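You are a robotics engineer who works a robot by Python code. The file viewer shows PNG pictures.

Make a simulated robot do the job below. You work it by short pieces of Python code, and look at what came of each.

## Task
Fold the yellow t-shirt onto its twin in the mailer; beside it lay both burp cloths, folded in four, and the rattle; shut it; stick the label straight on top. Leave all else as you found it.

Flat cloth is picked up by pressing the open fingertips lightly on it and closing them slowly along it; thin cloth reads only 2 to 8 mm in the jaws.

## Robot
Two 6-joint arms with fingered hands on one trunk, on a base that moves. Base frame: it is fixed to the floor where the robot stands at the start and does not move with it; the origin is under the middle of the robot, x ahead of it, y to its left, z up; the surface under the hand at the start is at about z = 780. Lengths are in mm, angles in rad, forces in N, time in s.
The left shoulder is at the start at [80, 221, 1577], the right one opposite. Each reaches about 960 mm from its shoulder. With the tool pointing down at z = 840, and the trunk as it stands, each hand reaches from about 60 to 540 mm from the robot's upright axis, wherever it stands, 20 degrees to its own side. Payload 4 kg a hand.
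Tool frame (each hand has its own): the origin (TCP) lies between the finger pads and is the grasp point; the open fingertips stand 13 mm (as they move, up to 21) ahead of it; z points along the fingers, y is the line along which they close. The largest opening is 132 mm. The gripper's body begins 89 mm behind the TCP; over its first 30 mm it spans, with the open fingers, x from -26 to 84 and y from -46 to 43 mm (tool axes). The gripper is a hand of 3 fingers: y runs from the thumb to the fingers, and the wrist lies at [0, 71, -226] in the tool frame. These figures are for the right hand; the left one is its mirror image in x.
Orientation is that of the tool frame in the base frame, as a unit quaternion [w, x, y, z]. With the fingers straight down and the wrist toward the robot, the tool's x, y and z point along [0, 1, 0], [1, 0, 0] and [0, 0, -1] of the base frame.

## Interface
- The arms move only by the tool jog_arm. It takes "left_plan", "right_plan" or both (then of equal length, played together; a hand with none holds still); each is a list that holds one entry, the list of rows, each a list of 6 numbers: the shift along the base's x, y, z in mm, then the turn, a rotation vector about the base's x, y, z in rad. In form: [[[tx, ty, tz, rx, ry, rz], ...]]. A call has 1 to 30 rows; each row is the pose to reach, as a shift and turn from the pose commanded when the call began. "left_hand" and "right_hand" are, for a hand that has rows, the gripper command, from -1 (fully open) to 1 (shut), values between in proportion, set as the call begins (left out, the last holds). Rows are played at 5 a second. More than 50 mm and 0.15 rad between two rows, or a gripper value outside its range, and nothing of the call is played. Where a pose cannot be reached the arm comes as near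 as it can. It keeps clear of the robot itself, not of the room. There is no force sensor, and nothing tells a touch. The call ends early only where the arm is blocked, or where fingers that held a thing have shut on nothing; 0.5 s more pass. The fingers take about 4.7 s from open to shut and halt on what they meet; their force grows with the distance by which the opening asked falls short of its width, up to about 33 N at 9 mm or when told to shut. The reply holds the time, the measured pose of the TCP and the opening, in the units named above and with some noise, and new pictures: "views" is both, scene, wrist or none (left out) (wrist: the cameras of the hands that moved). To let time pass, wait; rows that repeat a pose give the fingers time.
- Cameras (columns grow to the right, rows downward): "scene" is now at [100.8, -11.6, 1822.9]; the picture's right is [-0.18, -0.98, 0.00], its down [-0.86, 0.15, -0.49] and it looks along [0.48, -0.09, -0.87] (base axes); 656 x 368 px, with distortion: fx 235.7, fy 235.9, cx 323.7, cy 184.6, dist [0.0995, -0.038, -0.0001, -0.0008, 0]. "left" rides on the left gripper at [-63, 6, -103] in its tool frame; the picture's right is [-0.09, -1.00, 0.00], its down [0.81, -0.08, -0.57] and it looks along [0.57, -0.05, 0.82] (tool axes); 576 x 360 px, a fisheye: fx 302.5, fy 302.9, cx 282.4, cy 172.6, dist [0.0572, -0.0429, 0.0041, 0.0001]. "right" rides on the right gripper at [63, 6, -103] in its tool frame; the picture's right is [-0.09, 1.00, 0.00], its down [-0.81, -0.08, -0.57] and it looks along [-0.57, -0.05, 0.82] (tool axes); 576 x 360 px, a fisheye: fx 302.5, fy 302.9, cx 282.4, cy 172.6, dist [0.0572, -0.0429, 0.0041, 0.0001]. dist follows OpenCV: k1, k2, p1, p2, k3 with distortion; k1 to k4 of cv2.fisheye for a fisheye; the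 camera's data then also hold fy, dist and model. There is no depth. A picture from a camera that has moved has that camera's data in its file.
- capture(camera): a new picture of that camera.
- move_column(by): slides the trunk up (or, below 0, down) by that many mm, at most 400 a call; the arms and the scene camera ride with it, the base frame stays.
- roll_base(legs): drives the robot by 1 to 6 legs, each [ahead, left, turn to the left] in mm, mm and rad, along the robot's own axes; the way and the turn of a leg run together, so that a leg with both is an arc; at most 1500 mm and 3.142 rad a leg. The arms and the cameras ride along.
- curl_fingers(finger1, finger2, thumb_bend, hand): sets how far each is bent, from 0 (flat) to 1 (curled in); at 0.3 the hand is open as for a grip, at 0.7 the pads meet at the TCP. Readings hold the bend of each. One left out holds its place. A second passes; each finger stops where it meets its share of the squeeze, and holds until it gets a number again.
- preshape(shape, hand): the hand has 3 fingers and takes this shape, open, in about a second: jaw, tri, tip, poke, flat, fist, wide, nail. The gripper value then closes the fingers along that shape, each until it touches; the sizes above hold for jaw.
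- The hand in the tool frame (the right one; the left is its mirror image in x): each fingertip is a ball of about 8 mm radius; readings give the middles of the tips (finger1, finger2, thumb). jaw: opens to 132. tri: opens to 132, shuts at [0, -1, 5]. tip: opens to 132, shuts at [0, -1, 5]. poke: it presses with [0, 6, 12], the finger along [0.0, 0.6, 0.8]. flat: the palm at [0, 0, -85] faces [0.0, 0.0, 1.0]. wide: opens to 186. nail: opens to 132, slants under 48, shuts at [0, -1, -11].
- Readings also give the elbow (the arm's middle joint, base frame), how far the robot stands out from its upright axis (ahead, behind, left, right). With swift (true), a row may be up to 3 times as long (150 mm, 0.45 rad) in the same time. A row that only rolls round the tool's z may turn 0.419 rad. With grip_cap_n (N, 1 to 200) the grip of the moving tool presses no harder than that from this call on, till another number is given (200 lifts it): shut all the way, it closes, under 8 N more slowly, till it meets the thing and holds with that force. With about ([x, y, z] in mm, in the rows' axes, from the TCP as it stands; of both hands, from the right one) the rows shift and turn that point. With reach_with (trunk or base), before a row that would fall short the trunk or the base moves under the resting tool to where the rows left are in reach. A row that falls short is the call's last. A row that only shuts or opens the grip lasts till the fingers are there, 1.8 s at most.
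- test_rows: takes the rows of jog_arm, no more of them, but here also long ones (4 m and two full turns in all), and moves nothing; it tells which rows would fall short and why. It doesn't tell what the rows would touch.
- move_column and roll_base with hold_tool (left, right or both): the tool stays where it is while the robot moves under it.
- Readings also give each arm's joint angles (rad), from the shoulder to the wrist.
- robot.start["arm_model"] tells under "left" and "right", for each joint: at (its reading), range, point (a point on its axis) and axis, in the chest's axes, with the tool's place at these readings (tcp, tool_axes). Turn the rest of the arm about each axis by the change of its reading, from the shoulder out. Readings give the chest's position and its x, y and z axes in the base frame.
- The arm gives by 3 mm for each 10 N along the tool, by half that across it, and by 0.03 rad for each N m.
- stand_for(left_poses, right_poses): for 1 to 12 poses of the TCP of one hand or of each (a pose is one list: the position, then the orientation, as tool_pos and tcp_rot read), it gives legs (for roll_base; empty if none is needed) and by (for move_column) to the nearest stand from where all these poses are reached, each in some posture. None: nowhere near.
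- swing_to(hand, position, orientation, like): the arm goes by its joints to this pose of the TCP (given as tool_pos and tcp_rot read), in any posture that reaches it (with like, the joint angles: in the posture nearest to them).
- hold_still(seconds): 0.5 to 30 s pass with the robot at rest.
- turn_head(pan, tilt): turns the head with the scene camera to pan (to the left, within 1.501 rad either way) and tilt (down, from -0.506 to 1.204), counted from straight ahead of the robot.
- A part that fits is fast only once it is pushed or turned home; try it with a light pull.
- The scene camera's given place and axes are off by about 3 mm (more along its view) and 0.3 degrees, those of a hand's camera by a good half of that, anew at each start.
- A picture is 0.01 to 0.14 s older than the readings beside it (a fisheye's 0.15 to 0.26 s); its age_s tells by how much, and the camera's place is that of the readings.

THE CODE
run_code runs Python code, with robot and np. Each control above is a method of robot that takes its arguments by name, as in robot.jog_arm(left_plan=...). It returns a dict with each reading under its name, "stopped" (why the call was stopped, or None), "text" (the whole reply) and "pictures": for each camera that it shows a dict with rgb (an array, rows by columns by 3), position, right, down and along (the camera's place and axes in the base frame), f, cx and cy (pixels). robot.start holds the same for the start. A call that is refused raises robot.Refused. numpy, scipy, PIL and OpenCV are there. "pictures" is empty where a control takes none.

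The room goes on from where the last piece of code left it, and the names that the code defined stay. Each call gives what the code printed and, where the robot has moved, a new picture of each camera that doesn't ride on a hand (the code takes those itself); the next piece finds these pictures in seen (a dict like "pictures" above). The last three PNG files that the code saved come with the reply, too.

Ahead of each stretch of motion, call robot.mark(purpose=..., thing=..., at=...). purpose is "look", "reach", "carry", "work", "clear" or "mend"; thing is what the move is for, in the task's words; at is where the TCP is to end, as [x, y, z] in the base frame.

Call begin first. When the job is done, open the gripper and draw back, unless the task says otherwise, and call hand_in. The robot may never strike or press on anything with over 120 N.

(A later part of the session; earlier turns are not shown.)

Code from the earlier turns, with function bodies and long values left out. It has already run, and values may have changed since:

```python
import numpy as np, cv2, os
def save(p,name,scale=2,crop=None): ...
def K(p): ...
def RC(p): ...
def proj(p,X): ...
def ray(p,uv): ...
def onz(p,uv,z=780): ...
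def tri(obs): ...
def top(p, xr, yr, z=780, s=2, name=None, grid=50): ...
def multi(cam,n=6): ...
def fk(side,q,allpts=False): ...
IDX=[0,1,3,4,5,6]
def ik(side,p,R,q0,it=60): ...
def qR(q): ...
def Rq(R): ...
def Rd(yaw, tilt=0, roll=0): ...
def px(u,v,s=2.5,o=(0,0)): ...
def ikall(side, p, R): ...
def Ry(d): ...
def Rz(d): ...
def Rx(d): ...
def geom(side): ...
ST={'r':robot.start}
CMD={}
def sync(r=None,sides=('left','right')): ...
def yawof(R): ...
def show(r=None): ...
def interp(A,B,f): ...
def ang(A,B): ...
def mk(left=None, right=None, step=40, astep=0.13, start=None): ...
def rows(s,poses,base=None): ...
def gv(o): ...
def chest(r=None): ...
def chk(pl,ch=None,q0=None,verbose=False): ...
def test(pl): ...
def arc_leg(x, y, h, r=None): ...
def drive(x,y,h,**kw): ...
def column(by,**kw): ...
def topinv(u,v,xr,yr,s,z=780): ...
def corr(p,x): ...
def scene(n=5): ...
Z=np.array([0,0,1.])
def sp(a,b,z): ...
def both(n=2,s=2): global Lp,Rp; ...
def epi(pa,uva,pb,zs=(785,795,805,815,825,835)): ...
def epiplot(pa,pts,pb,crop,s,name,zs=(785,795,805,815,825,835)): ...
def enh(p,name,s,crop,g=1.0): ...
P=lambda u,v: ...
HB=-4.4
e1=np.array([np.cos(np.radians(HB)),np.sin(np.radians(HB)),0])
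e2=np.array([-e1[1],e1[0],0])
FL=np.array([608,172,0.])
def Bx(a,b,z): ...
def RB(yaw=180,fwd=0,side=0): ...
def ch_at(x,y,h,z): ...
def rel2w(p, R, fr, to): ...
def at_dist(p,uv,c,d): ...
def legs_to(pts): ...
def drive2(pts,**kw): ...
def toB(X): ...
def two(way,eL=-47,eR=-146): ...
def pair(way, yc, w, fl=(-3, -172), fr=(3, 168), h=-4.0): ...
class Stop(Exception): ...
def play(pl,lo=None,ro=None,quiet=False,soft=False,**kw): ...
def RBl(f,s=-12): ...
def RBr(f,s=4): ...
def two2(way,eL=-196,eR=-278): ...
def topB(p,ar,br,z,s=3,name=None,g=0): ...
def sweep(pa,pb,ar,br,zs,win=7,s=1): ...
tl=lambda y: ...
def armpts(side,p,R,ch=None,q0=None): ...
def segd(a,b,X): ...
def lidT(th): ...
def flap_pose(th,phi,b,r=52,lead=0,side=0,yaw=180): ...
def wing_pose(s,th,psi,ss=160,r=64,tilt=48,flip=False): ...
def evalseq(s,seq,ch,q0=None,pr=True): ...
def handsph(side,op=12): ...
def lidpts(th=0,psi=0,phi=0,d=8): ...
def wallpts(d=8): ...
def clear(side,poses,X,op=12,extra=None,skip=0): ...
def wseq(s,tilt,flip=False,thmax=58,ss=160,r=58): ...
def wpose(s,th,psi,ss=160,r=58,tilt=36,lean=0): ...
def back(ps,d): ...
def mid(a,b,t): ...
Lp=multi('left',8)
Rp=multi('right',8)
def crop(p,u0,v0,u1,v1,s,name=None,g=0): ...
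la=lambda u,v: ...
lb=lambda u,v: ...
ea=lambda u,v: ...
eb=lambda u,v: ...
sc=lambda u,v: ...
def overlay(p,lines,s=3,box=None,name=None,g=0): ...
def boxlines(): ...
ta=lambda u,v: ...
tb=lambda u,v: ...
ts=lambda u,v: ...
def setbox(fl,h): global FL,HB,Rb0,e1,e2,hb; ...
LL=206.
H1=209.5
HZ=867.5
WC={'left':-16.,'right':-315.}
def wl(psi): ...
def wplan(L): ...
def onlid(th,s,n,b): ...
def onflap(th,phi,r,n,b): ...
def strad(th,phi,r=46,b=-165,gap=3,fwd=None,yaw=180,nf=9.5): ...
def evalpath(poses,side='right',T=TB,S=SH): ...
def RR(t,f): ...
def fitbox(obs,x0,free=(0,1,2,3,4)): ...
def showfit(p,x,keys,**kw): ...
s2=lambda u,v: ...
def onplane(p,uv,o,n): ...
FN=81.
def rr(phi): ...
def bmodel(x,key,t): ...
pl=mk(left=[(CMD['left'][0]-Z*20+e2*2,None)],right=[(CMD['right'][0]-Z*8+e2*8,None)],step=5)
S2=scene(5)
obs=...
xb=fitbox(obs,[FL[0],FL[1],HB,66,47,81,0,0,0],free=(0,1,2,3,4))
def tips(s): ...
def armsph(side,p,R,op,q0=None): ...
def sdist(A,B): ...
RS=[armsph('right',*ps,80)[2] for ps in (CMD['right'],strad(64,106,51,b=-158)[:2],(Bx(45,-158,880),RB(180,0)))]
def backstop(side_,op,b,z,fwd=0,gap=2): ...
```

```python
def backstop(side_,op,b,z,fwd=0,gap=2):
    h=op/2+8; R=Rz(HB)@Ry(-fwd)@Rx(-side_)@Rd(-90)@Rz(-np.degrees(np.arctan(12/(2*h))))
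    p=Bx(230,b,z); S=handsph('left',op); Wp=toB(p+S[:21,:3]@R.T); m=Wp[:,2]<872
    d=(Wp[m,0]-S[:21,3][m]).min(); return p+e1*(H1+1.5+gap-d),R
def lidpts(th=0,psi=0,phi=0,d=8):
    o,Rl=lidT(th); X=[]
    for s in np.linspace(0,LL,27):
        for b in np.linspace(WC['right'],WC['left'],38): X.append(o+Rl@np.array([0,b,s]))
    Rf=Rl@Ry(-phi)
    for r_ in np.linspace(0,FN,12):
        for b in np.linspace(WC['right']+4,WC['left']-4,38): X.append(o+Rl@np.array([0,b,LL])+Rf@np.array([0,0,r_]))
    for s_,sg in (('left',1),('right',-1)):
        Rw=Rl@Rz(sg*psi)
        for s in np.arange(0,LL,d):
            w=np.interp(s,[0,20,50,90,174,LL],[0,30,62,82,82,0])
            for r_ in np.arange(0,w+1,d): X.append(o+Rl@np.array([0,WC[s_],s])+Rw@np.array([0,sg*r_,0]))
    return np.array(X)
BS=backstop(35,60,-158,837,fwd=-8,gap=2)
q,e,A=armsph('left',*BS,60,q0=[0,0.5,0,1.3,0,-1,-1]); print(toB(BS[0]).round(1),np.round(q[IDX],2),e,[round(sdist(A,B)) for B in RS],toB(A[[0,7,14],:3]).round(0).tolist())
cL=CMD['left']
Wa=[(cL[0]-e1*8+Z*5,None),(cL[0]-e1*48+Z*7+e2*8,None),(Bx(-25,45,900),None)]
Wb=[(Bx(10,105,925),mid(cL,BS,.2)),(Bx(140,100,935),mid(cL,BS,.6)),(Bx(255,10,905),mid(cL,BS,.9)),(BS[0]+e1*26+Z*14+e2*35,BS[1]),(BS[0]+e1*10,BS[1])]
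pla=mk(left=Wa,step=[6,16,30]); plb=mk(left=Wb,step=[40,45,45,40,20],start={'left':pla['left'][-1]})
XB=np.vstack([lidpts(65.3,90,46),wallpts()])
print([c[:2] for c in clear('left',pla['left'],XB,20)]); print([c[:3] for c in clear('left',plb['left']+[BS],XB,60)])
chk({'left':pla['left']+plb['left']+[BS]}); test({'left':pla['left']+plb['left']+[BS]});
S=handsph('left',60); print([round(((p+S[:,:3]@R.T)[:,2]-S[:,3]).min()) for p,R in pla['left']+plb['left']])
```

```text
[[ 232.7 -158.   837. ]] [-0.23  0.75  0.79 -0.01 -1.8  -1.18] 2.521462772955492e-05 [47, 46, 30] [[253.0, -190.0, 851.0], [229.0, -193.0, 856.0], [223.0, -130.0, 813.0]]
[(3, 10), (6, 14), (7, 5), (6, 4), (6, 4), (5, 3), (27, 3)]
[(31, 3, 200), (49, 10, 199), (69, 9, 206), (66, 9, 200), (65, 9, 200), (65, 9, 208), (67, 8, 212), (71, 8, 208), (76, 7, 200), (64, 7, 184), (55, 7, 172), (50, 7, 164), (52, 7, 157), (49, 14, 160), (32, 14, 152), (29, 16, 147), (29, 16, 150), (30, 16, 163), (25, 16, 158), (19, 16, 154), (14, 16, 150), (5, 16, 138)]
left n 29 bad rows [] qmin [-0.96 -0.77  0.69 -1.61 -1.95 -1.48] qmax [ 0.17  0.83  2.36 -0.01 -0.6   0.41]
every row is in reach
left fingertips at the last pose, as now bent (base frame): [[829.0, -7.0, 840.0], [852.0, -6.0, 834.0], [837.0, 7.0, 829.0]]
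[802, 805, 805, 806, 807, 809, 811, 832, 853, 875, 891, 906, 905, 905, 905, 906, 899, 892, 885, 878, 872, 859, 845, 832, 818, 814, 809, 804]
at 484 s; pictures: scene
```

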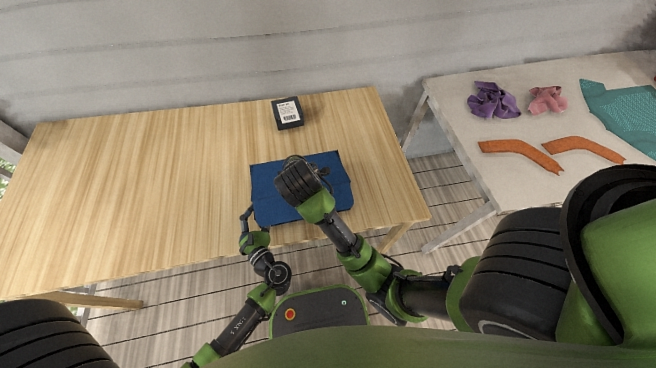

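```python
robot.mark(purpose='clear',thing="left wing of the mailer's lid",at=Wa[-1][0].round().tolist())
r=play({'left':[(CMD['left'][0]+Z*2,CMD['left'][1])]},lo=20)
r=play(pla); show(); both(); S2=scene(5); crop(S2,220,120,390,270,6,'s.png',g=1);
```

```text
t 485.1 stopped None base [195.3, 52.0, -0.08] chest z 1350.3
  left [650.2, 151.2, 890.7] err [ 0.2  1.2 -0.2] yaw -101 z [ 0.98 -0.18  0.05] open 20.7 bend [0.65, 0.65, 0.63] tips [[-11.7, 16.3, 4.7], [12.2, 17.0, 5.0], [-0.6, -19.5, 4.2]] q [-0.78 -0.47  1.82 -1.6  -1.38  0.32]
  right [629.3, 10.4, 961.6] err [-0.8  0.1  0.3] yaw 177 z [ 0.14 -0.01 -0.99] open 80.1 bend [0.46, 0.46, 0.46] tips [[12.0, 48.0, 4.3], [-12.3, 47.9, 5.5], [-0.3, -49.4, 4.5]] q [-0.7   0.04  2.26 -0.48 -1.58 -2.66]
t 487.8 stopped None base [195.3, 52.0, -0.08] chest z 1350.3
  left [590.3, 216.0, 899.1] err [ 0.9  0.7 -0.9] yaw -100 z [ 0.98 -0.18  0.05] open 20.2 bend [0.64, 0.64, 0.63] tips [[-11.4, 17.1, 4.4], [12.6, 18.6, 4.9], [-0.6, -19.5, 4.2]] q [-0.81 -0.7   1.95 -1.6  -1.41  0.42]
  right [629.2, 10.6, 961.6] err [-0.9  0.3  0.3] yaw 177 z [ 0.14 -0.01 -0.99] open 79.2 bend [0.46, 0.46, 0.46] tips [[12.0, 48.0, 4.3], [-12.3, 47.9, 5.5], [-0.3, -49.4, 4.5]] q [-0.7   0.04  2.26 -0.48 -1.58 -2.66]
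t 487.8 stopped None base [195.3, 52.0, -0.08] chest z 1350.3
  left [590.3, 216.0, 899.1] err [ 0.9  0.7 -0.9] yaw -100 z [ 0.98 -0.18  0.05] open 20.2 bend [0.64, 0.64, 0.63] tips [[-11.4, 17.1, 4.4], [12.6, 18.6, 4.9], [-0.6, -19.5, 4.2]] q [-0.81 -0.7   1.95 -1.6  -1.41  0.42]
  right [629.2, 10.6, 961.6] err [-0.9  0.3  0.3] yaw 177 z [ 0.14 -0.01 -0.99] open 79.2 bend [0.46, 0.46, 0.46] tips [[12.0, 48.0, 4.3], [-12.3, 47.9, 5.5], [-0.3, -49.4, 4.5]] q [-0.7   0.04  2.26 -0.48 -1.58 -2.66]
at 488 s; pictures: scene, left.png, right.png, s.png
```

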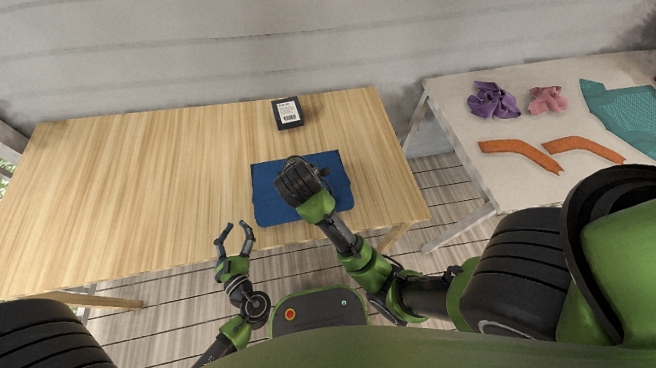

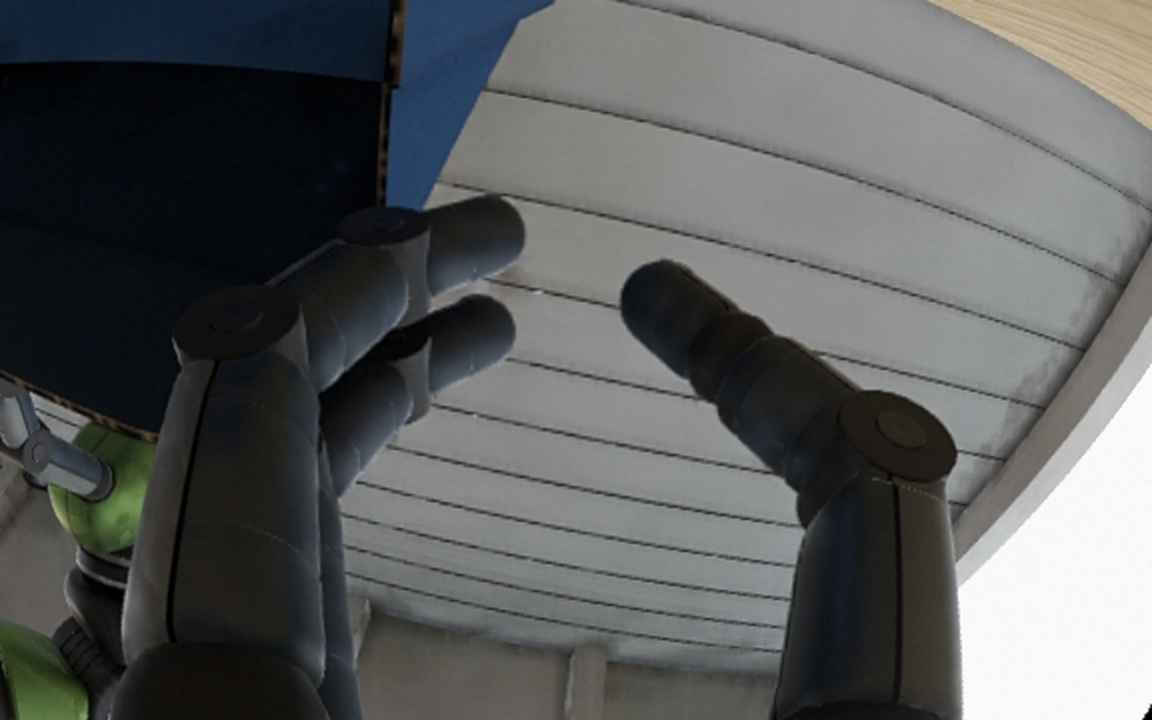

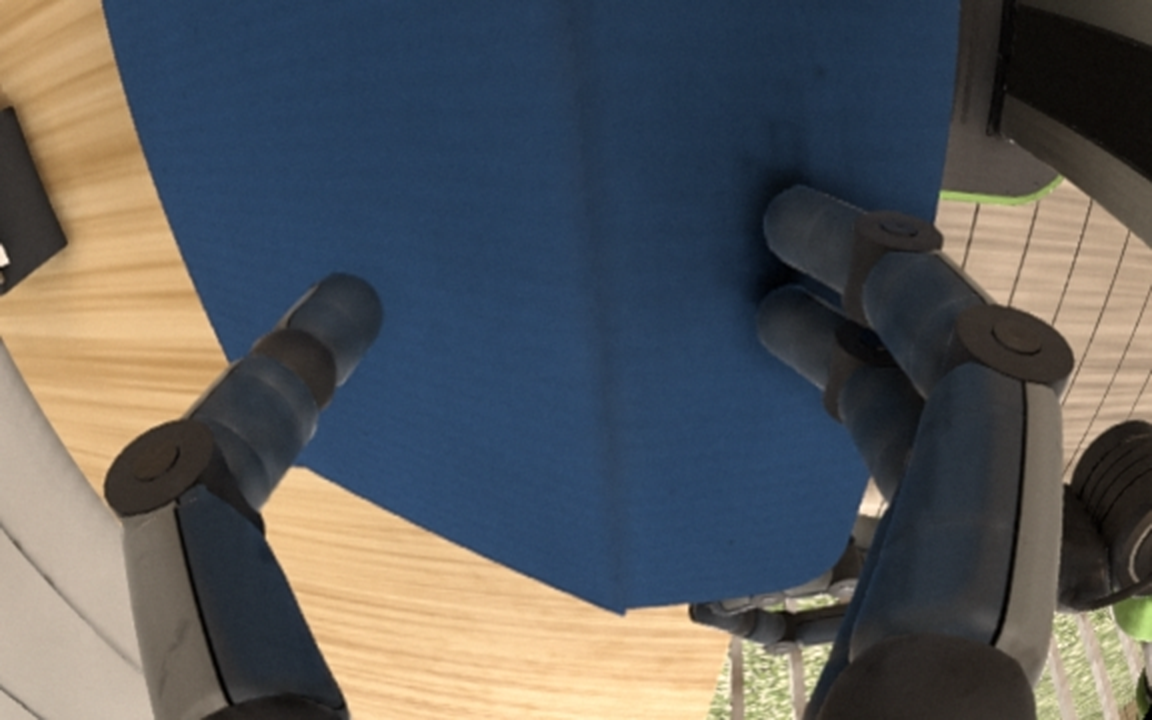

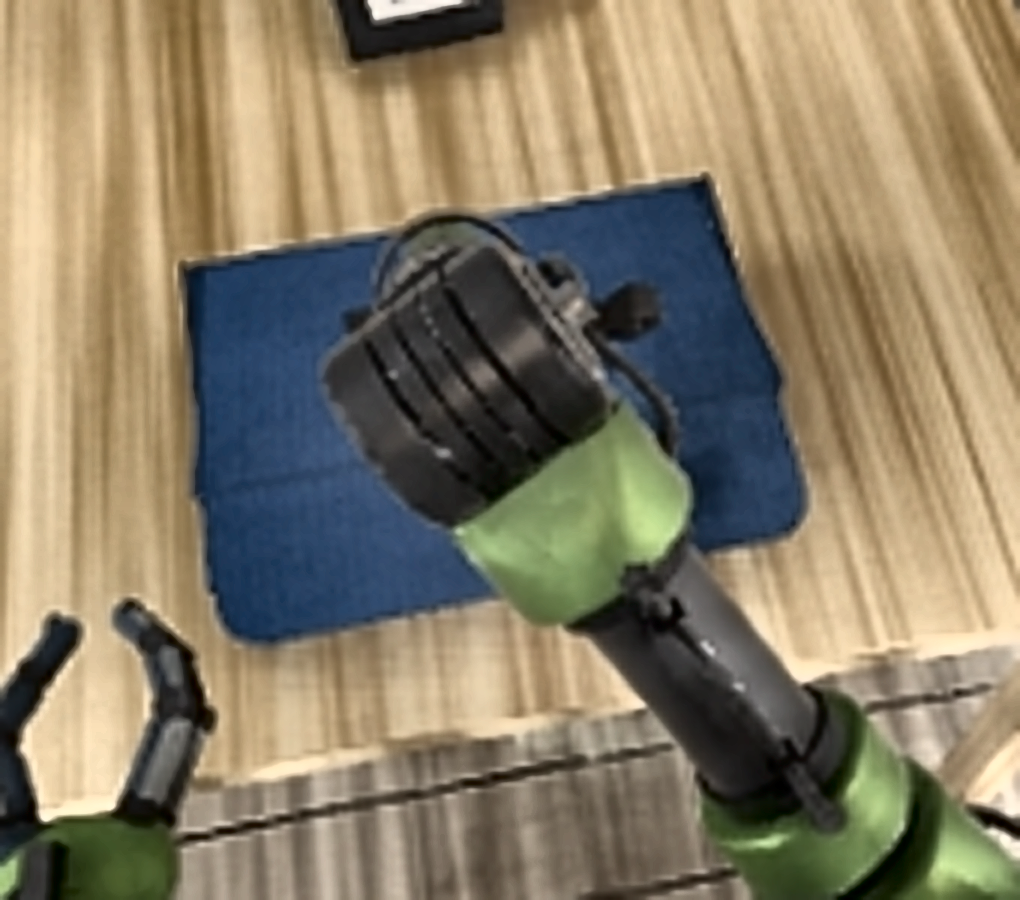

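```python
obs=[(Rp,'hinge',P(102,5)),(Rp,'hinge',P(228,357)),(Rp,'crease',P(572,10)),(Rp,'crease',P(620,605)),(Rp,'lidL',P(320,472)),(Rp,'lidL',P(610,610)),(Rp,'tip',P(959,20)),(Rp,'tip',P(938,200)),(Rp,'tip',P(866,480)),
 (S2,'hinge',s2(200,263)),(S2,'hinge',s2(690,178)),(S2,'crease',s2(220,492)),(S2,'crease',s2(760,394)),(S2,'lidR',s2(778,375)),(S2,'wL',s2(182,300)),(S2,'wR',s2(713,195)),(S2,'tip',s2(330,632)),(S2,'tip',s2(760,541)),
 (Lp,'ftop',P(20,64)),(Lp,'ftop',P(370,80)),(Lp,'tip',P(10,376)),(Lp,'tip',P(140,437)),(Lp,'lidL',P(490,80)),(Lp,'lidL',P(432,200))]
xb=fitbox(obs,[FL[0],FL[1],HB,66,47,81,0,0,0],free=(0,1,2,3,4,6))
for k in ('fbot','bbot','ftop','crease','tip'): print(k,toB(bmodel(xb,k,0)).round(1),toB(bmodel(xb,k,1)).round(1))
print(toB(tips('right')).round(1))
def inflap(x,X):
    x0,y0,h,th,phi,FN_,dz,rx,ry=x; Rb=Rz(h); o=np.array([x0,y0,dz])+Rb@np.array([H1,0,HZ]); Rl=Rb@Ry(-th)
    return ((X-o)@Rl).round(1),((X-o-Rl@np.array([0,0,LL]))@(Rl@Ry(-phi))).round(1)
print(inflap(xb,tips('right')))
```

```text
fit [617.5  170.29  -2.73  69.34  28.    81.     0.85   0.     0.  ] res [ 1.  -0.4 -1.4 -0.7  1.7 -1.4 -0.7 -0.7 -0.2 -0.2  1.7 -0.6 -2.5  2.
 -1.  -0.2  0.1  1.9 -0.6 -0.8 -1.8 -0.4  1.4  2.1]
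fbot [[  3.3   1.1 781.9]] [[   0.2 -329.4  781.9]]
bbot [[215.8  -0.9 781.9]] [[ 212.7 -331.4  781.9]]
ftop [[  4.8   1.1 868.4]] [[   1.7 -329.4  868.4]]
crease [[ 21.9 -14.1 942.5]] [[  19.2 -314.1  942.5]]
tip [[-59.4 -38.3 932.2]] [[ -61.7 -288.3  932.2]]
[[ -24.6 -169.2  950.7]
 [ -23.9 -144.9  949.5]
 [  72.1 -158.7  964. ]]
(array([[  -6.7, -170.5,  251.1],
       [  -7.6, -146.2,  250.2],
       [  39.8, -159.1,  165.4]]), array([[  15.3, -170.5,   42.9],
       [  14. , -146.2,   42.6],
       [  16.1, -159.1,  -54.6]]))
at 488 s; pictures: none, as the robot has not moved
```

```python
setbox((617,170.2),-2.6)
def backstop(side_,op,b,z,fwd=0,gap=2):
    S=handsph('left',op); best=None
    for tw in np.arange(-25,10,0.5):
        R=Rz(HB)@Ry(-fwd)@Rx(-side_)@Rd(-90)@Rz(tw); a=(S[[0,7,14],:3]@R.T)@e1
        d=abs(min(a[:2])-a[2])
        if best is None or d<best[0]: best=(d,R,a[2])
    _,R,a=best; return Bx(H1+1.5+gap+8.5-a,b,z),R
BS=backstop(35,60,-160,837,fwd=-7,gap=2)
q,e,A=armsph('left',*BS,60,q0=[0,0.5,0,1.3,0,-1,-1]); print(toB(BS[0]).round(1),np.round(q[IDX],2),e,[round(sdist(A,B)) for B in RS],toB(A[[0,7,14],:3]).round(0).tolist())
cL=CMD['left']
Wb=[(Bx(15,100,922),mid(cL,BS,.2)),(Bx(140,90,935),mid(cL,BS,.6)),(Bx(252,5,905),mid(cL,BS,.9)),(BS[0]+e1*26+Z*14+e2*35,BS[1]),(BS[0]+e1*12,BS[1])]
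plb=mk(left=Wb,step=[40,45,45,40,20])
XB=np.vstack([lidpts(69,90,28),wallpts()])
print([c[0] for c in clear('left',plb['left']+[BS],XB,60)]); chk(plb)
robot.mark(purpose='reach',thing="back wall of the mailer, to steady it",at=BS[0].round().tolist())
r=play(plb,lo=60,grip_cap_n=30); show(); both(); S2=scene(5); crop(S2,220,120,390,270,6,'s.png',g=1);
```

```text
[[ 227.8 -160.   837. ]] [-0.24  0.72  0.87 -0.03 -1.78 -1.23] 0.00040009501785240754 [44, 43, 27] [[245.0, -193.0, 852.0], [222.0, -195.0, 856.0], [222.0, -131.0, 813.0]]
[29, 48, 64, 60, 58, 59, 62, 66, 70, 59, 52, 48, 49, 46, 31, 28, 29, 29, 24, 20, 15, 3]
left n 21 bad rows [] qmin [-0.51 -0.75  0.77 -1.56 -1.9  -1.5 ] qmax [ 0.15  0.79  2.33 -0.04 -0.6   0.26]
t 493.3 stopped None base [195.4, 52.0, -0.08] chest z 1350.3
  left [849.8, -0.3, 835.6] err [ 0.5  0.2 -1.4] yaw -82 z [-0.13 -0.57 -0.81] open 59.4 bend [0.52, 0.52, 0.52] tips [[-12.2, 37.8, 4.2], [12.0, 38.3, 4.5], [0.2, -39.3, 3.7]] q [-0.24  0.74  0.82 -0.04 -1.76 -1.24]
  right [629.8, 9.9, 961.4] err [-0.3 -0.4  0.1] yaw 177 z [ 0.14 -0.01 -0.99] open 80.1 bend [0.46, 0.46, 0.46] tips [[12.0, 48.0, 4.3], [-11.5, 48.5, 6.4], [-0.3, -49.4, 4.5]] q [-0.7   0.03  2.26 -0.49 -1.58 -2.66]
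t 493.3 stopped None base [195.4, 52.0, -0.08] chest z 1350.3
  left [849.8, -0.3, 835.6] err [ 0.5  0.2 -1.4] yaw -82 z [-0.13 -0.57 -0.81] open 59.4 bend [0.52, 0.52, 0.52] tips [[-12.2, 37.8, 4.2], [12.0, 38.3, 4.5], [0.2, -39.3, 3.7]] q [-0.24  0.74  0.82 -0.04 -1.76 -1.24]
  right [629.8, 9.9, 961.4] err [-0.3 -0.4  0.1] yaw 177 z [ 0.14 -0.01 -0.99] open 80.1 bend [0.46, 0.46, 0.46] tips [[12.0, 48.0, 4.3], [-11.5, 48.5, 6.4], [-0.3, -49.4, 4.5]] q [-0.7   0.03  2.26 -0.49 -1.58 -2.66]
at 493 s; pictures: scene, left.png, right.png, s.png
```

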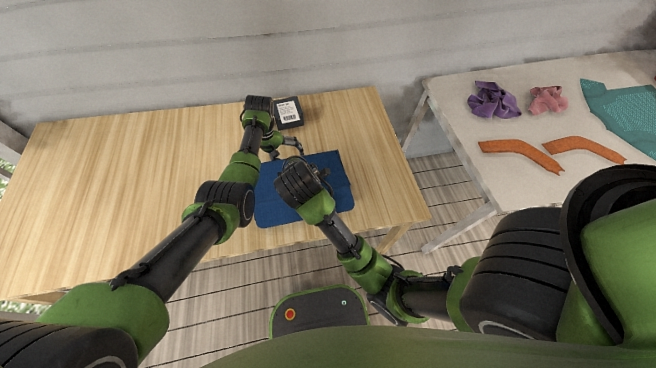

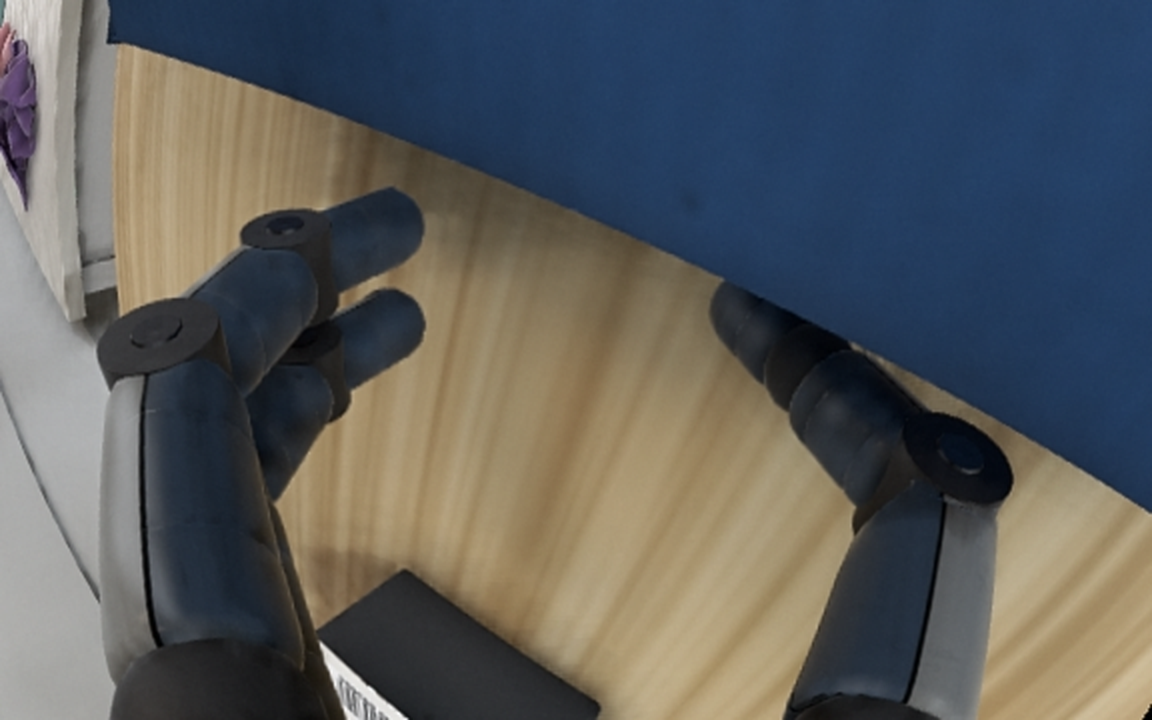

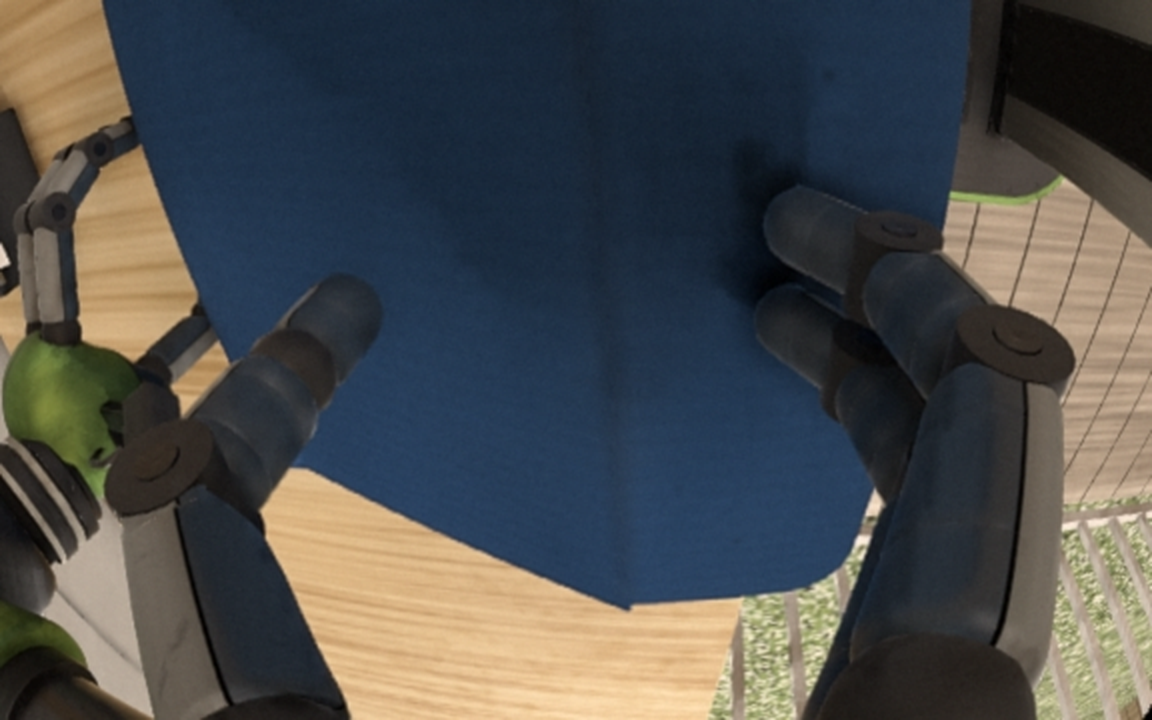

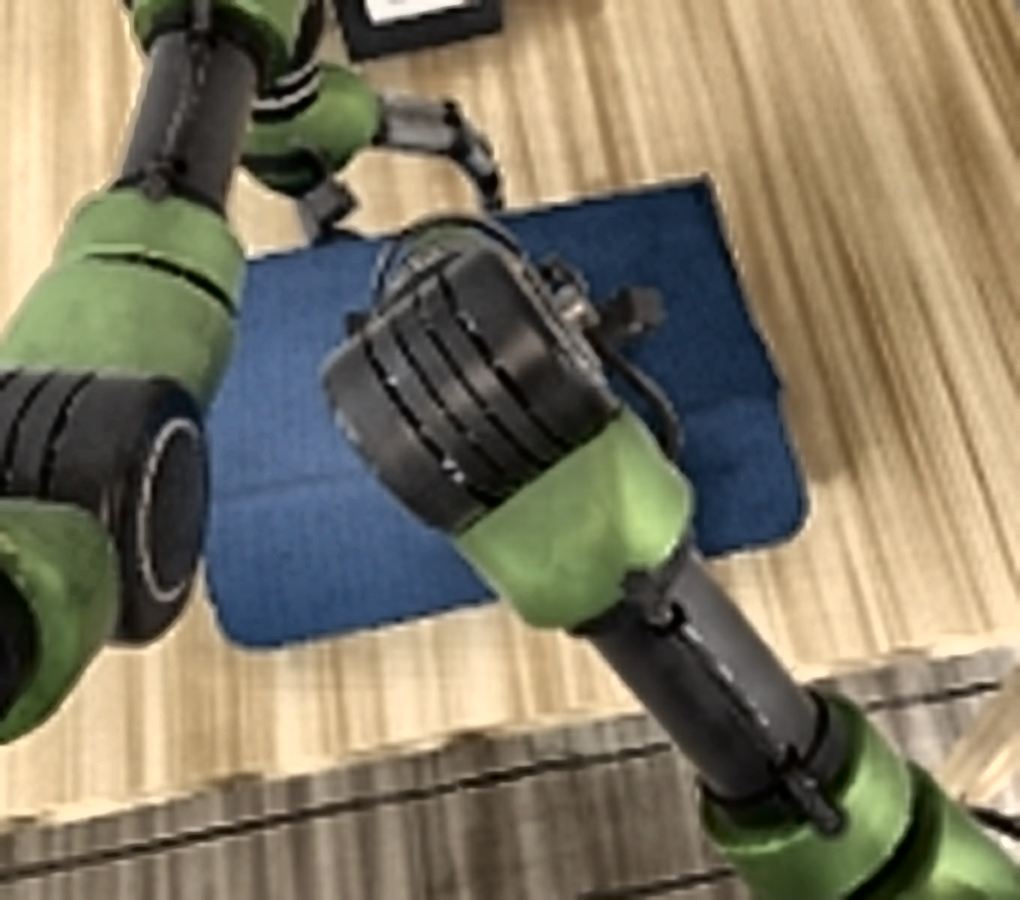

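```python
obs=[(Rp,'hinge',P(103,5)),(Rp,'hinge',P(229,357)),(Rp,'crease',P(585,10)),(Rp,'crease',P(626,600)),(Rp,'lidL',P(320,474)),(Rp,'lidL',P(615,605)),(Rp,'tip',P(969,20)),(Rp,'tip',P(948,200)),(Rp,'tip',P(868,500)),
 (S2,'hinge',s2(270,254)),(S2,'hinge',s2(690,179)),(S2,'crease',s2(230,494)),(S2,'crease',s2(760,398)),(S2,'lidR',s2(778,378)),(S2,'wR',s2(713,195)),(S2,'tip',s2(330,636)),(S2,'tip',s2(760,545)),
 (Lp,'hinge',P(135,45)),(Lp,'hinge',P(500,181)),(Lp,'hinge',P(720,280)),(Lp,'hinge',P(1140,505)),(Lp,'wR',P(107,20))]
xb=fitbox(obs,[FL[0],FL[1],HB,69,28,81,0,0,0],free=(0,1,2,3,4,6))
for k in ('bbot','crease','tip'): print(k,toB(bmodel(xb,k,0)).round(1),toB(bmodel(xb,k,1)).round(1))
print(toB(tips('right')).round(1),toB(tips('left')).round(1)); print(inflap(xb,tips('right')))
```

```text
fit [616.16 168.75  -2.57  69.78  25.28  81.     1.57   0.     0.  ] res [ 0.8 -0.2 -1.9 -0.4  0.3 -0.5  0.4  0.3  0.7 -0.4  1.5  0.8 -2.1  0.8
  0.6  0.7  1.8 -1.  -0.1  0.  -0.3  0.2]
bbot [[210.2  -1.4 782.6]] [[ 210.4 -331.9  782.6]]
crease [[ 16.  -16.5 941.7]] [[  16.1 -316.5  941.7]]
tip [[-65.4 -41.5 934.6]] [[ -65.2 -291.5  934.6]]
[[ -27.  -171.   950.4]
 [ -26.9 -147.5  948.3]
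 [  69.6 -159.8  963.8]] [[ 233.8 -193.9  855.3]
 [ 257.6 -192.8  851.1]
 [ 233.9 -129.8  810.7]]
(array([[  -5.1, -169.5,  249.4],
       [  -7.1, -146. ,  248.6],
       [  40.8, -158.4,  163.4]]), array([[  13.9, -169.5,   41.5],
       [  11.7, -146. ,   41.6],
       [  18.7, -158.4,  -56. ]]))
at 493 s; pictures: none, as the robot has not moved
```

```python
setbox((616.2,168.8),-2.57)
TFo=np.array([0,74.,5.]); TTo=np.array([0,-75.,4.])
def hook(th,phi,f,b=-160,dn=12,off=0):
    E=onflap(th,phi,FN,0,b)+Z*1; a=np.radians(f+5)
    F=E-(9+off)*(e1*np.cos(a)+Z*np.sin(a))+dn*(e1*np.sin(a)-Z*np.cos(a)); R=RB(180,f)
    return F-R@TFo,R
HP=[(69.8,25.3,4),(68,32,5),(66,40,7),(63.7,50,10),(61.8,60,13),(60.3,70,15),(59.2,80,16),(58.5,90,16),(58,98,16),(58,104,16)]
for th,ph,f in HP:
    p,R=hook(th,ph,f); o,Rl=lidT(th); print(th,ph,toB(p+R@TFo).round(1),'thumb gap',round((p+R@TTo-o)@Rl[:,0]-10,1),clear('right',[(p,R)],lidpts(th,90,ph),132)[0][:2])
h0=hook(*HP[0],off=8)
BS=backstop(35,60,-160,837,fwd=-7,gap=1.5)
pl=mk(left=[(BS[0]+e1*8,BS[1]),(BS[0]+e1*3,BS[1]),BS],right=[(CMD['right'][0]+Z*7-e1*8,None),(np.array([*h0[0][:2],CMD['right'][0][2]+5]),h0[1]),h0],step=[4,5,10]); chk(pl)
robot.mark(purpose='reach',thing="edge of the mailer's front flap",at=h0[0].round().tolist())
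r=play(pl,ro=132); show(); Rp=multi('right',2); save(Rp,'right.png',2); print(toB(tips('right')).round(1),toB(tips('left')).round(1))
```

```text
69.8 25.3 [[ -71.5 -160.   919.2]] thumb gap 3.4 (5, 14)
68 32 [[ -68.  -160.   918.2]] thumb gap 1.6 (2, 14)
66 40 [[ -62.9 -160.   916.4]] thumb gap 1.4 (2, 14)
63.7 50 [[ -54.9 -160.   913.3]] thumb gap 2.9 (4, 14)
61.8 60 [[ -45.7 -160.   909. ]] thumb gap 4.8 (5, 7)
60.3 70 [[ -35.6 -160.   903.8]] thumb gap 5.6 (5, 7)
59.2 80 [[ -24.5 -160.   898.2]] thumb gap 5.9 (5, 7)
58.5 90 [[ -12.6 -160.   892.6]] thumb gap 5.9 (5, 7)
58 98 [[  -2.2 -160.   889.2]] thumb gap 7.6 (5, 7)
58 104 [[   5.7 -160.   886.2]] thumb gap 9.2 (5, 7)
left n 11 bad rows [] qmin [-0.24  0.7   0.81 -0.03 -1.79 -1.24] qmax [-0.24  0.75  0.89 -0.03 -1.75 -1.23]
right n 11 bad rows [] qmin [-0.71 -0.03  2.24 -0.49 -1.68 -2.67] qmax [-0.7   0.04  2.3  -0.45 -1.56 -2.62]
t 496.1 stopped None base [195.4, 52.0, -0.08] chest z 1350.3
  left [837.1, -0.4, 836.5] err [ 1.   0.8 -0.5] yaw -82 z [-0.13 -0.57 -0.81] open 59.4 bend [0.52, 0.52, 0.52] tips [[-12.2, 37.8, 4.2], [12.0, 38.3, 4.5], [0.2, -39.3, 3.7]] q [-0.24  0.69  0.92 -0.04 -1.8  -1.24]
  right [603.0, 8.5, 928.6] err [-0.1 -0.7  0.5] yaw 178 z [ 0.08 -0.01 -1.  ] open 131.6 bend [0.3, 0.3, 0.3] tips [[12.3, 73.7, 5.3], [-11.4, 74.5, 4.8], [0.2, -74.3, 3.8]] q [-0.72 -0.04  2.26 -0.46 -1.56 -2.62]
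t 496.1 stopped None base [195.4, 52.0, -0.08] chest z 1350.3
  left [837.1, -0.4, 836.5] err [ 1.   0.8 -0.5] yaw -82 z [-0.13 -0.57 -0.81] open 59.4 bend [0.52, 0.52, 0.52] tips [[-12.2, 37.8, 4.2], [12.0, 38.3, 4.5], [0.2, -39.3, 3.7]] q [-0.24  0.69  0.92 -0.04 -1.8  -1.24]
  right [603.0, 8.5, 928.6] err [-0.1 -0.7  0.5] yaw 178 z [ 0.08 -0.01 -1.  ] open 131.6 bend [0.3, 0.3, 0.3] tips [[12.3, 73.7, 5.3], [-11.4, 74.5, 4.8], [0.2, -74.3, 3.8]] q [-0.72 -0.04  2.26 -0.46 -1.56 -2.62]
[[ -79.  -173.3  917.4]
 [ -79.9 -149.6  917.8]
 [  68.4 -160.6  930.8]] [[ 221.7 -193.2  856.2]
 [ 245.5 -192.2  852.1]
 [ 222.  -129.1  811.6]]
at 496 s; pictures: scene, right.png
```

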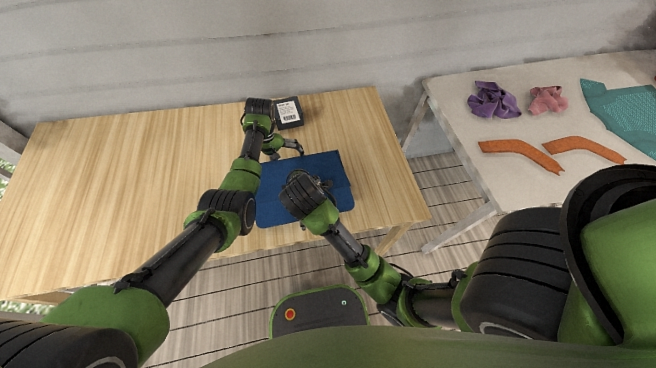

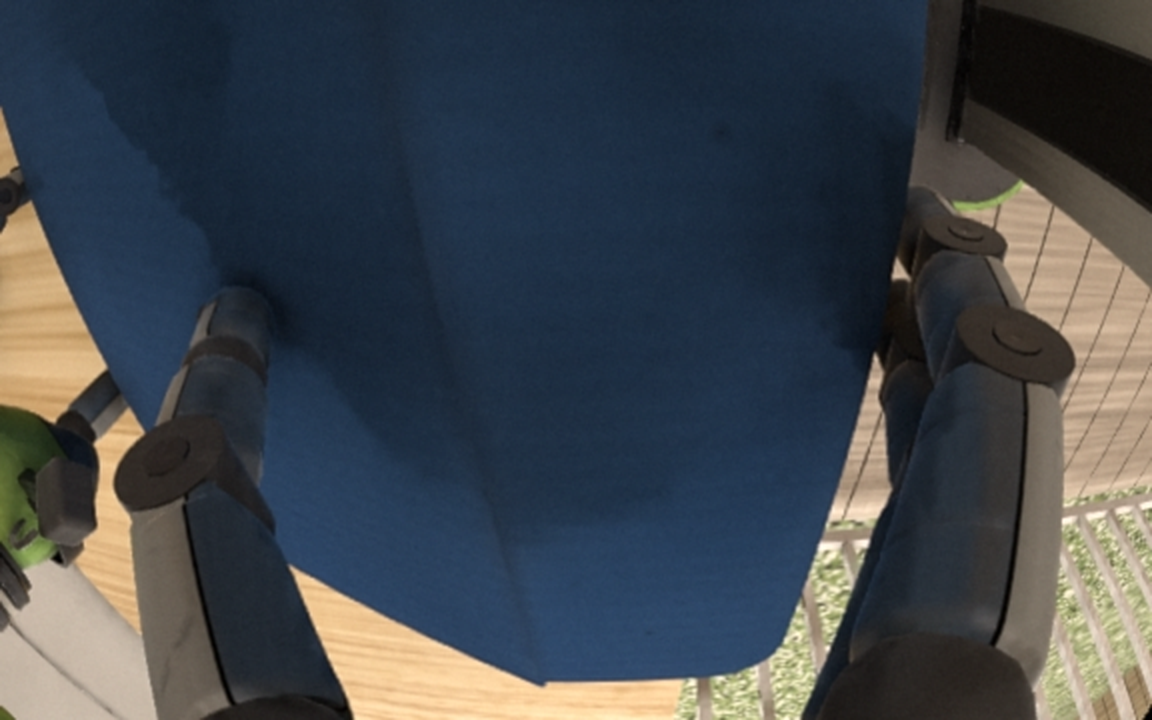

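```python
def hook(th,phi,f,b=-160,dn=14,off=0):
    E=onflap(th,phi,FN,0,b)+Z*1; a=np.radians(f-18)
    F=E-(9+off)*(e1*np.cos(a)+Z*np.sin(a))+dn*(e1*np.sin(a)-Z*np.cos(a)); R=RB(180,f)
    return F-R@TFo,R
HP=[(69.8,25.3,6),(68.8,29,7.5),(67.8,33,9),(66.7,37.5,10.5),(65.6,42,12),(64.5,47,13.5),(63.5,51,14.5),(62.6,55,15.5)]
seq=[hook(*a) for a in HP]; print([toB(p+R@TFo).round(0).tolist()[0] for p,R in seq])
robot.mark(purpose='work',thing="front flap of the mailer",at=hook(58,104,20)[0].round().tolist())
r=play({'right':seq}); show(); both(); S2=scene(5); crop(S2,220,120,390,270,6,'s.png',g=1); print(toB(tips('right')).round(1),toB(tips('left')).round(1))
```

```text
[[-76.0, -160.0, 921.0], [-74.0, -160.0, 920.0], [-72.0, -160.0, 919.0], [-69.0, -160.0, 917.0], [-66.0, -160.0, 916.0], [-62.0, -160.0, 914.0], [-58.0, -160.0, 913.0], [-55.0, -160.0, 912.0]]
t 498.3 stopped None base [195.4, 52.0, -0.08] chest z 1350.3
  left [838.2, -0.4, 836.9] err [ 2.1  0.8 -0.1] yaw -82 z [-0.13 -0.57 -0.81] open 59.8 bend [0.52, 0.52, 0.52] tips [[-12.2, 37.8, 4.2], [12.0, 38.3, 4.5], [0.2, -39.3, 3.7]] q [-0.24  0.7   0.91 -0.04 -1.8  -1.24]
  right [622.6, 7.8, 937.0] err [-1.6 -0.5  0.2] yaw 178 z [ 0.27 -0.01 -0.96] open 131.8 bend [0.3, 0.3, 0.25] tips [[12.3, 73.7, 5.3], [-11.4, 74.5, 4.8], [0.2, -74.3, 3.8]] q [-0.76 -0.11  2.28 -0.59 -1.37 -2.56]
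t 498.3 stopped None base [195.4, 52.0, -0.08] chest z 1350.3
  left [838.2, -0.4, 836.9] err [ 2.1  0.8 -0.1] yaw -82 z [-0.13 -0.57 -0.81] open 59.8 bend [0.52, 0.52, 0.52] tips [[-12.2, 37.8, 4.2], [12.0, 38.3, 4.5], [0.2, -39.3, 3.7]] q [-0.24  0.7   0.91 -0.04 -1.8  -1.24]
  right [622.6, 7.8, 937.0] err [-1.6 -0.5  0.2] yaw 178 z [ 0.27 -0.01 -0.96] open 131.8 bend [0.3, 0.3, 0.25] tips [[12.3, 73.7, 5.3], [-11.4, 74.5, 4.8], [0.2, -74.3, 3.8]] q [-0.76 -0.11  2.28 -0.59 -1.37 -2.56]
[[ -55.8 -173.3  912. ]
 [ -56.9 -149.6  912.2]
 [  86.2 -160.3  953.4]] [[ 222.6 -193.2  856.6]
 [ 246.4 -192.2  852.5]
 [ 223.3 -129.   812. ]]
at 498 s; pictures: scene, left.png, right.png, s.png
```

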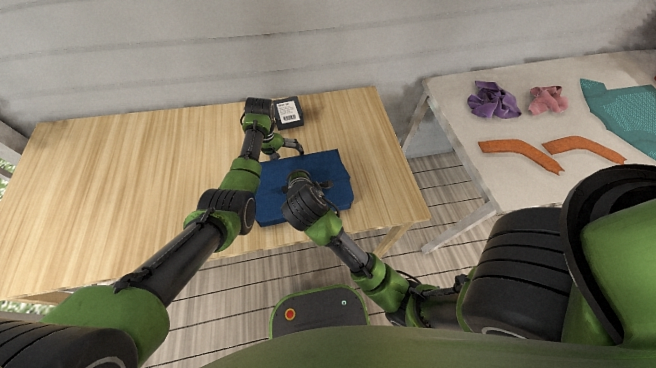

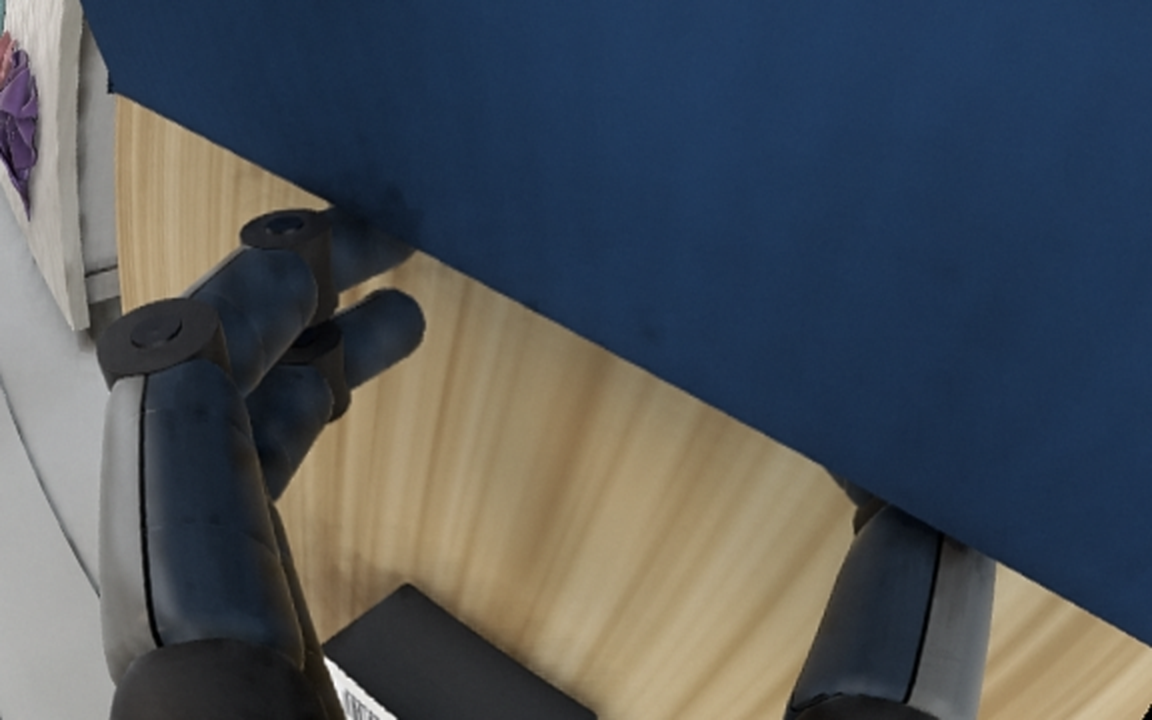

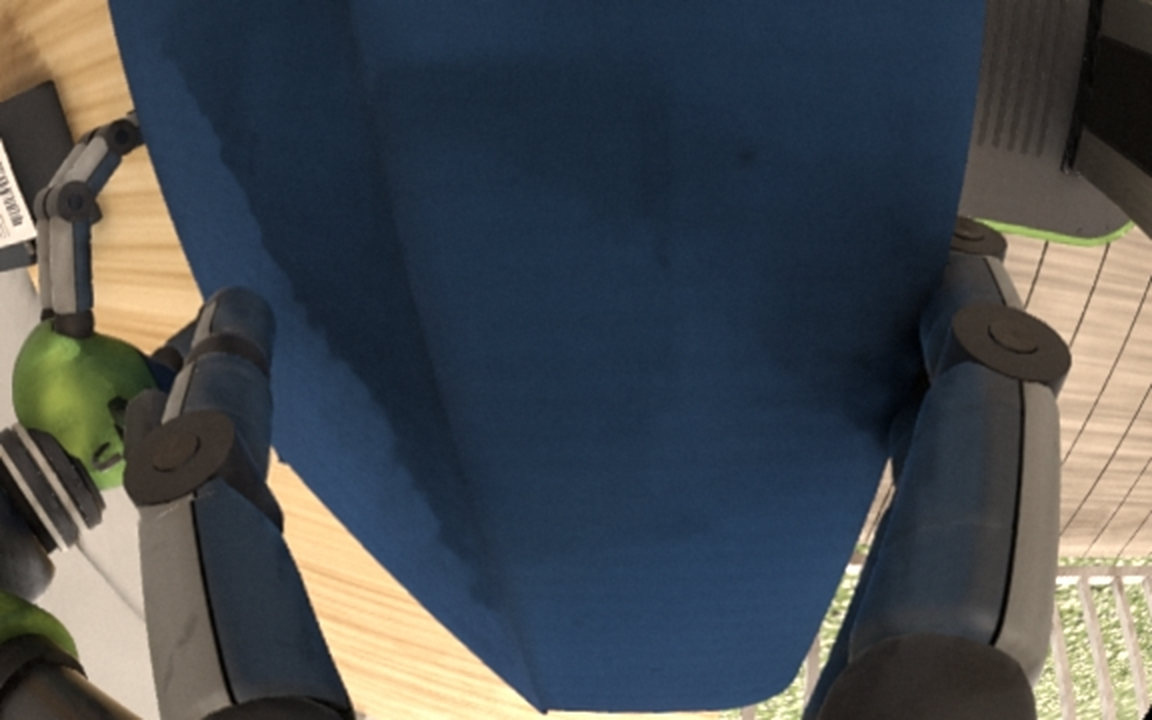

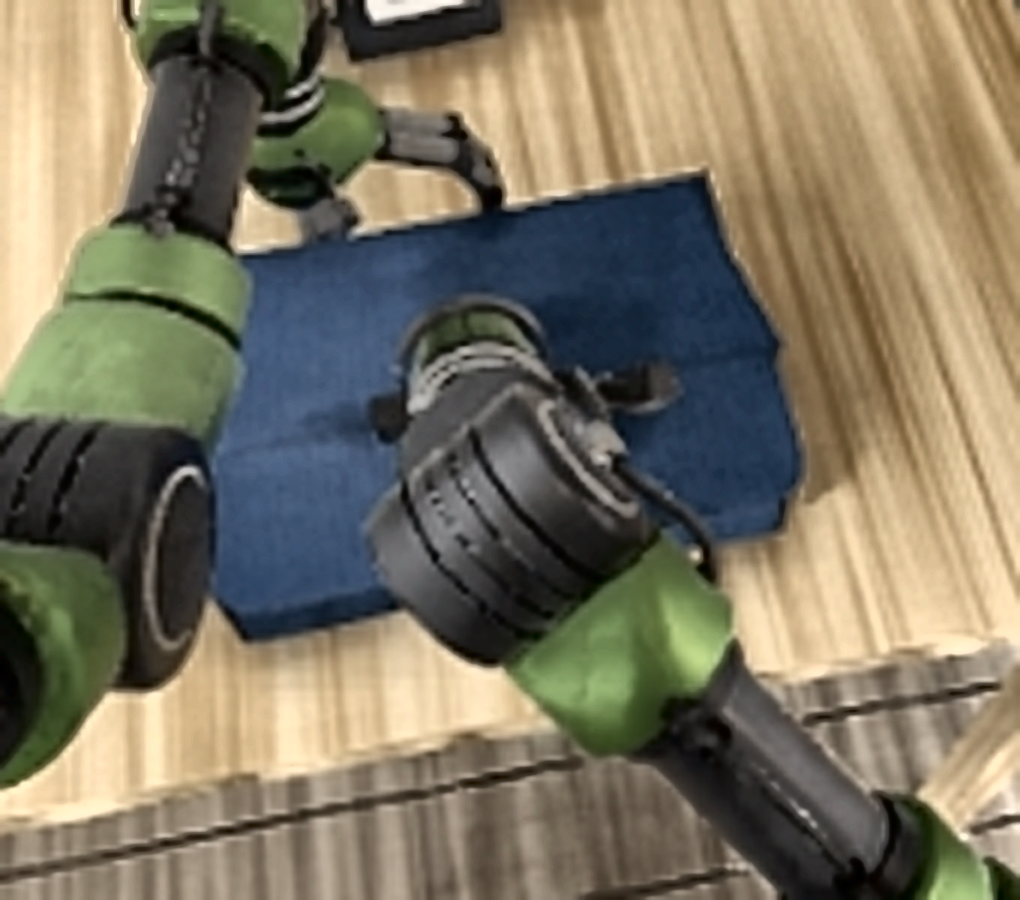

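```python
obs=[(Rp,'hinge',P(110,5)),(Rp,'hinge',P(200,290)),(Rp,'crease',P(355,20)),(Rp,'crease',P(440,400)),(Rp,'crease',P(540,700)),(Rp,'lidL',P(300,478)),(Rp,'lidL',P(530,702)),(Rp,'tip',P(984,20)),(Rp,'tip',P(960,200)),(Rp,'tip',P(865,520)),
 (S2,'hinge',s2(270,252)),(S2,'hinge',s2(690,173)),(S2,'crease',s2(230,455)),(S2,'crease',s2(760,350)),(S2,'lidR',s2(772,335)),(S2,'wR',s2(711,190)),(S2,'fbot',s2(330,626)),(S2,'fbot',s2(760,537)),
 (Lp,'hinge',P(135,101)),(Lp,'hinge',P(500,293)),(Lp,'hinge',P(720,407)),(Lp,'hinge',P(1140,641))]
xb=fitbox(obs,[FL[0],FL[1],HB,62,50,81,0,0,0],free=(0,1,2,3,4,6))
for k in ('bbot','crease','tip'): print(k,toB(bmodel(xb,k,0)).round(1),toB(bmodel(xb,k,1)).round(1))
print(inflap(xb,tips('right')))
```

```text
fit [617.02 168.42  -2.14  63.24  39.93  81.     3.01   0.     0.  ] res [-0.4  0.1  0.1  0.9 -0.1  0.1  0.1 -0.1 -0.1  0.2 -1.2  1.6 -0.8  0.
 -0.3 -0.2  0.3 -1.1 -0.6  0.4  0.2  0.8]
bbot [[211.8   1.3 784. ]] [[ 214.3 -329.2  784. ]]
crease [[ 27.2 -15.1 964.6]] [[  29.5 -315.1  964.6]]
tip [[-52.5 -40.7 946.3]] [[ -50.6 -290.7  946.3]]
(array([[ -83.4, -172.5,  257.5],
       [ -83.6, -148.8,  258.4],
       [  17.6, -160.6,  149.3]]), array([[ -30.9, -172.5,   93. ],
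       [ -30.4, -148.8,   93.8],
       [ -22.9, -160.6,  -54.8]]))
at 498 s; pictures: none, as the robot has not moved
```

```python
def hk(a,z,f,b=-160): 
    R=RB(180,f); return Bx(a,b,z)-R@TFo,R
seq=[hk(*a) for a in [(-52,911,14.5),(-48,909.5,13.5),(-43,907.5,12.8),(-37,905,12.3),(-31,902,12),(-25,899,12),(-19,896,12)]]
r=play({'right':seq}); show(); both(); S2=scene(5); crop(S2,220,120,390,270,6,'s.png',g=1); print(toB(tips('right')).round(1),toB(tips('left')).round(1))
```

```text
t 500.3 stopped None base [195.4, 52.0, -0.08] chest z 1350.4
  left [838.8, -0.0, 837.1] err [2.7 1.2 0.1] yaw -82 z [-0.13 -0.57 -0.81] open 60.1 bend [0.52, 0.52, 0.52] tips [[-12.2, 37.8, 4.2], [12.0, 38.3, 4.5], [0.2, -39.3, 3.7]] q [-0.24  0.7   0.91 -0.04 -1.8  -1.24]
  right [660.9, 6.3, 921.9] err [-0.4 -0.3  5.6] yaw 178 z [ 0.26 -0.01 -0.97] open 131.6 bend [0.3, 0.31, 0.3] tips [[12.3, 73.7, 5.3], [-11.6, 73.5, 6.2], [0.4, -78.7, 1.3]] q [-0.68 -0.04  2.17 -0.53 -1.31 -2.59]
t 500.3 stopped None base [195.4, 52.0, -0.08] chest z 1350.4
  left [838.8, -0.0, 837.1] err [2.7 1.2 0.1] yaw -82 z [-0.13 -0.57 -0.81] open 60.1 bend [0.52, 0.52, 0.52] tips [[-12.2, 37.8, 4.2], [12.0, 38.3, 4.5], [0.2, -39.3, 3.7]] q [-0.24  0.7   0.91 -0.04 -1.8  -1.24]
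  right [660.9, 6.3, 921.9] err [-0.4 -0.3  5.6] yaw 178 z [ 0.26 -0.01 -0.97] open 131.6 bend [0.3, 0.31, 0.3] tips [[12.3, 73.7, 5.3], [-11.6, 73.5, 6.2], [0.4, -78.7, 1.3]] q [-0.68 -0.04  2.17 -0.53 -1.31 -2.59]
[[ -17.8 -173.   897.8]
 [ -17.5 -149.1  896.9]
 [ 128.3 -160.4  941. ]] [[ 223.1 -192.7  856.8]
 [ 246.9 -191.8  852.7]
 [ 223.9 -128.6  812.2]]
at 500 s; pictures: scene, left.png, right.png, s.png
```

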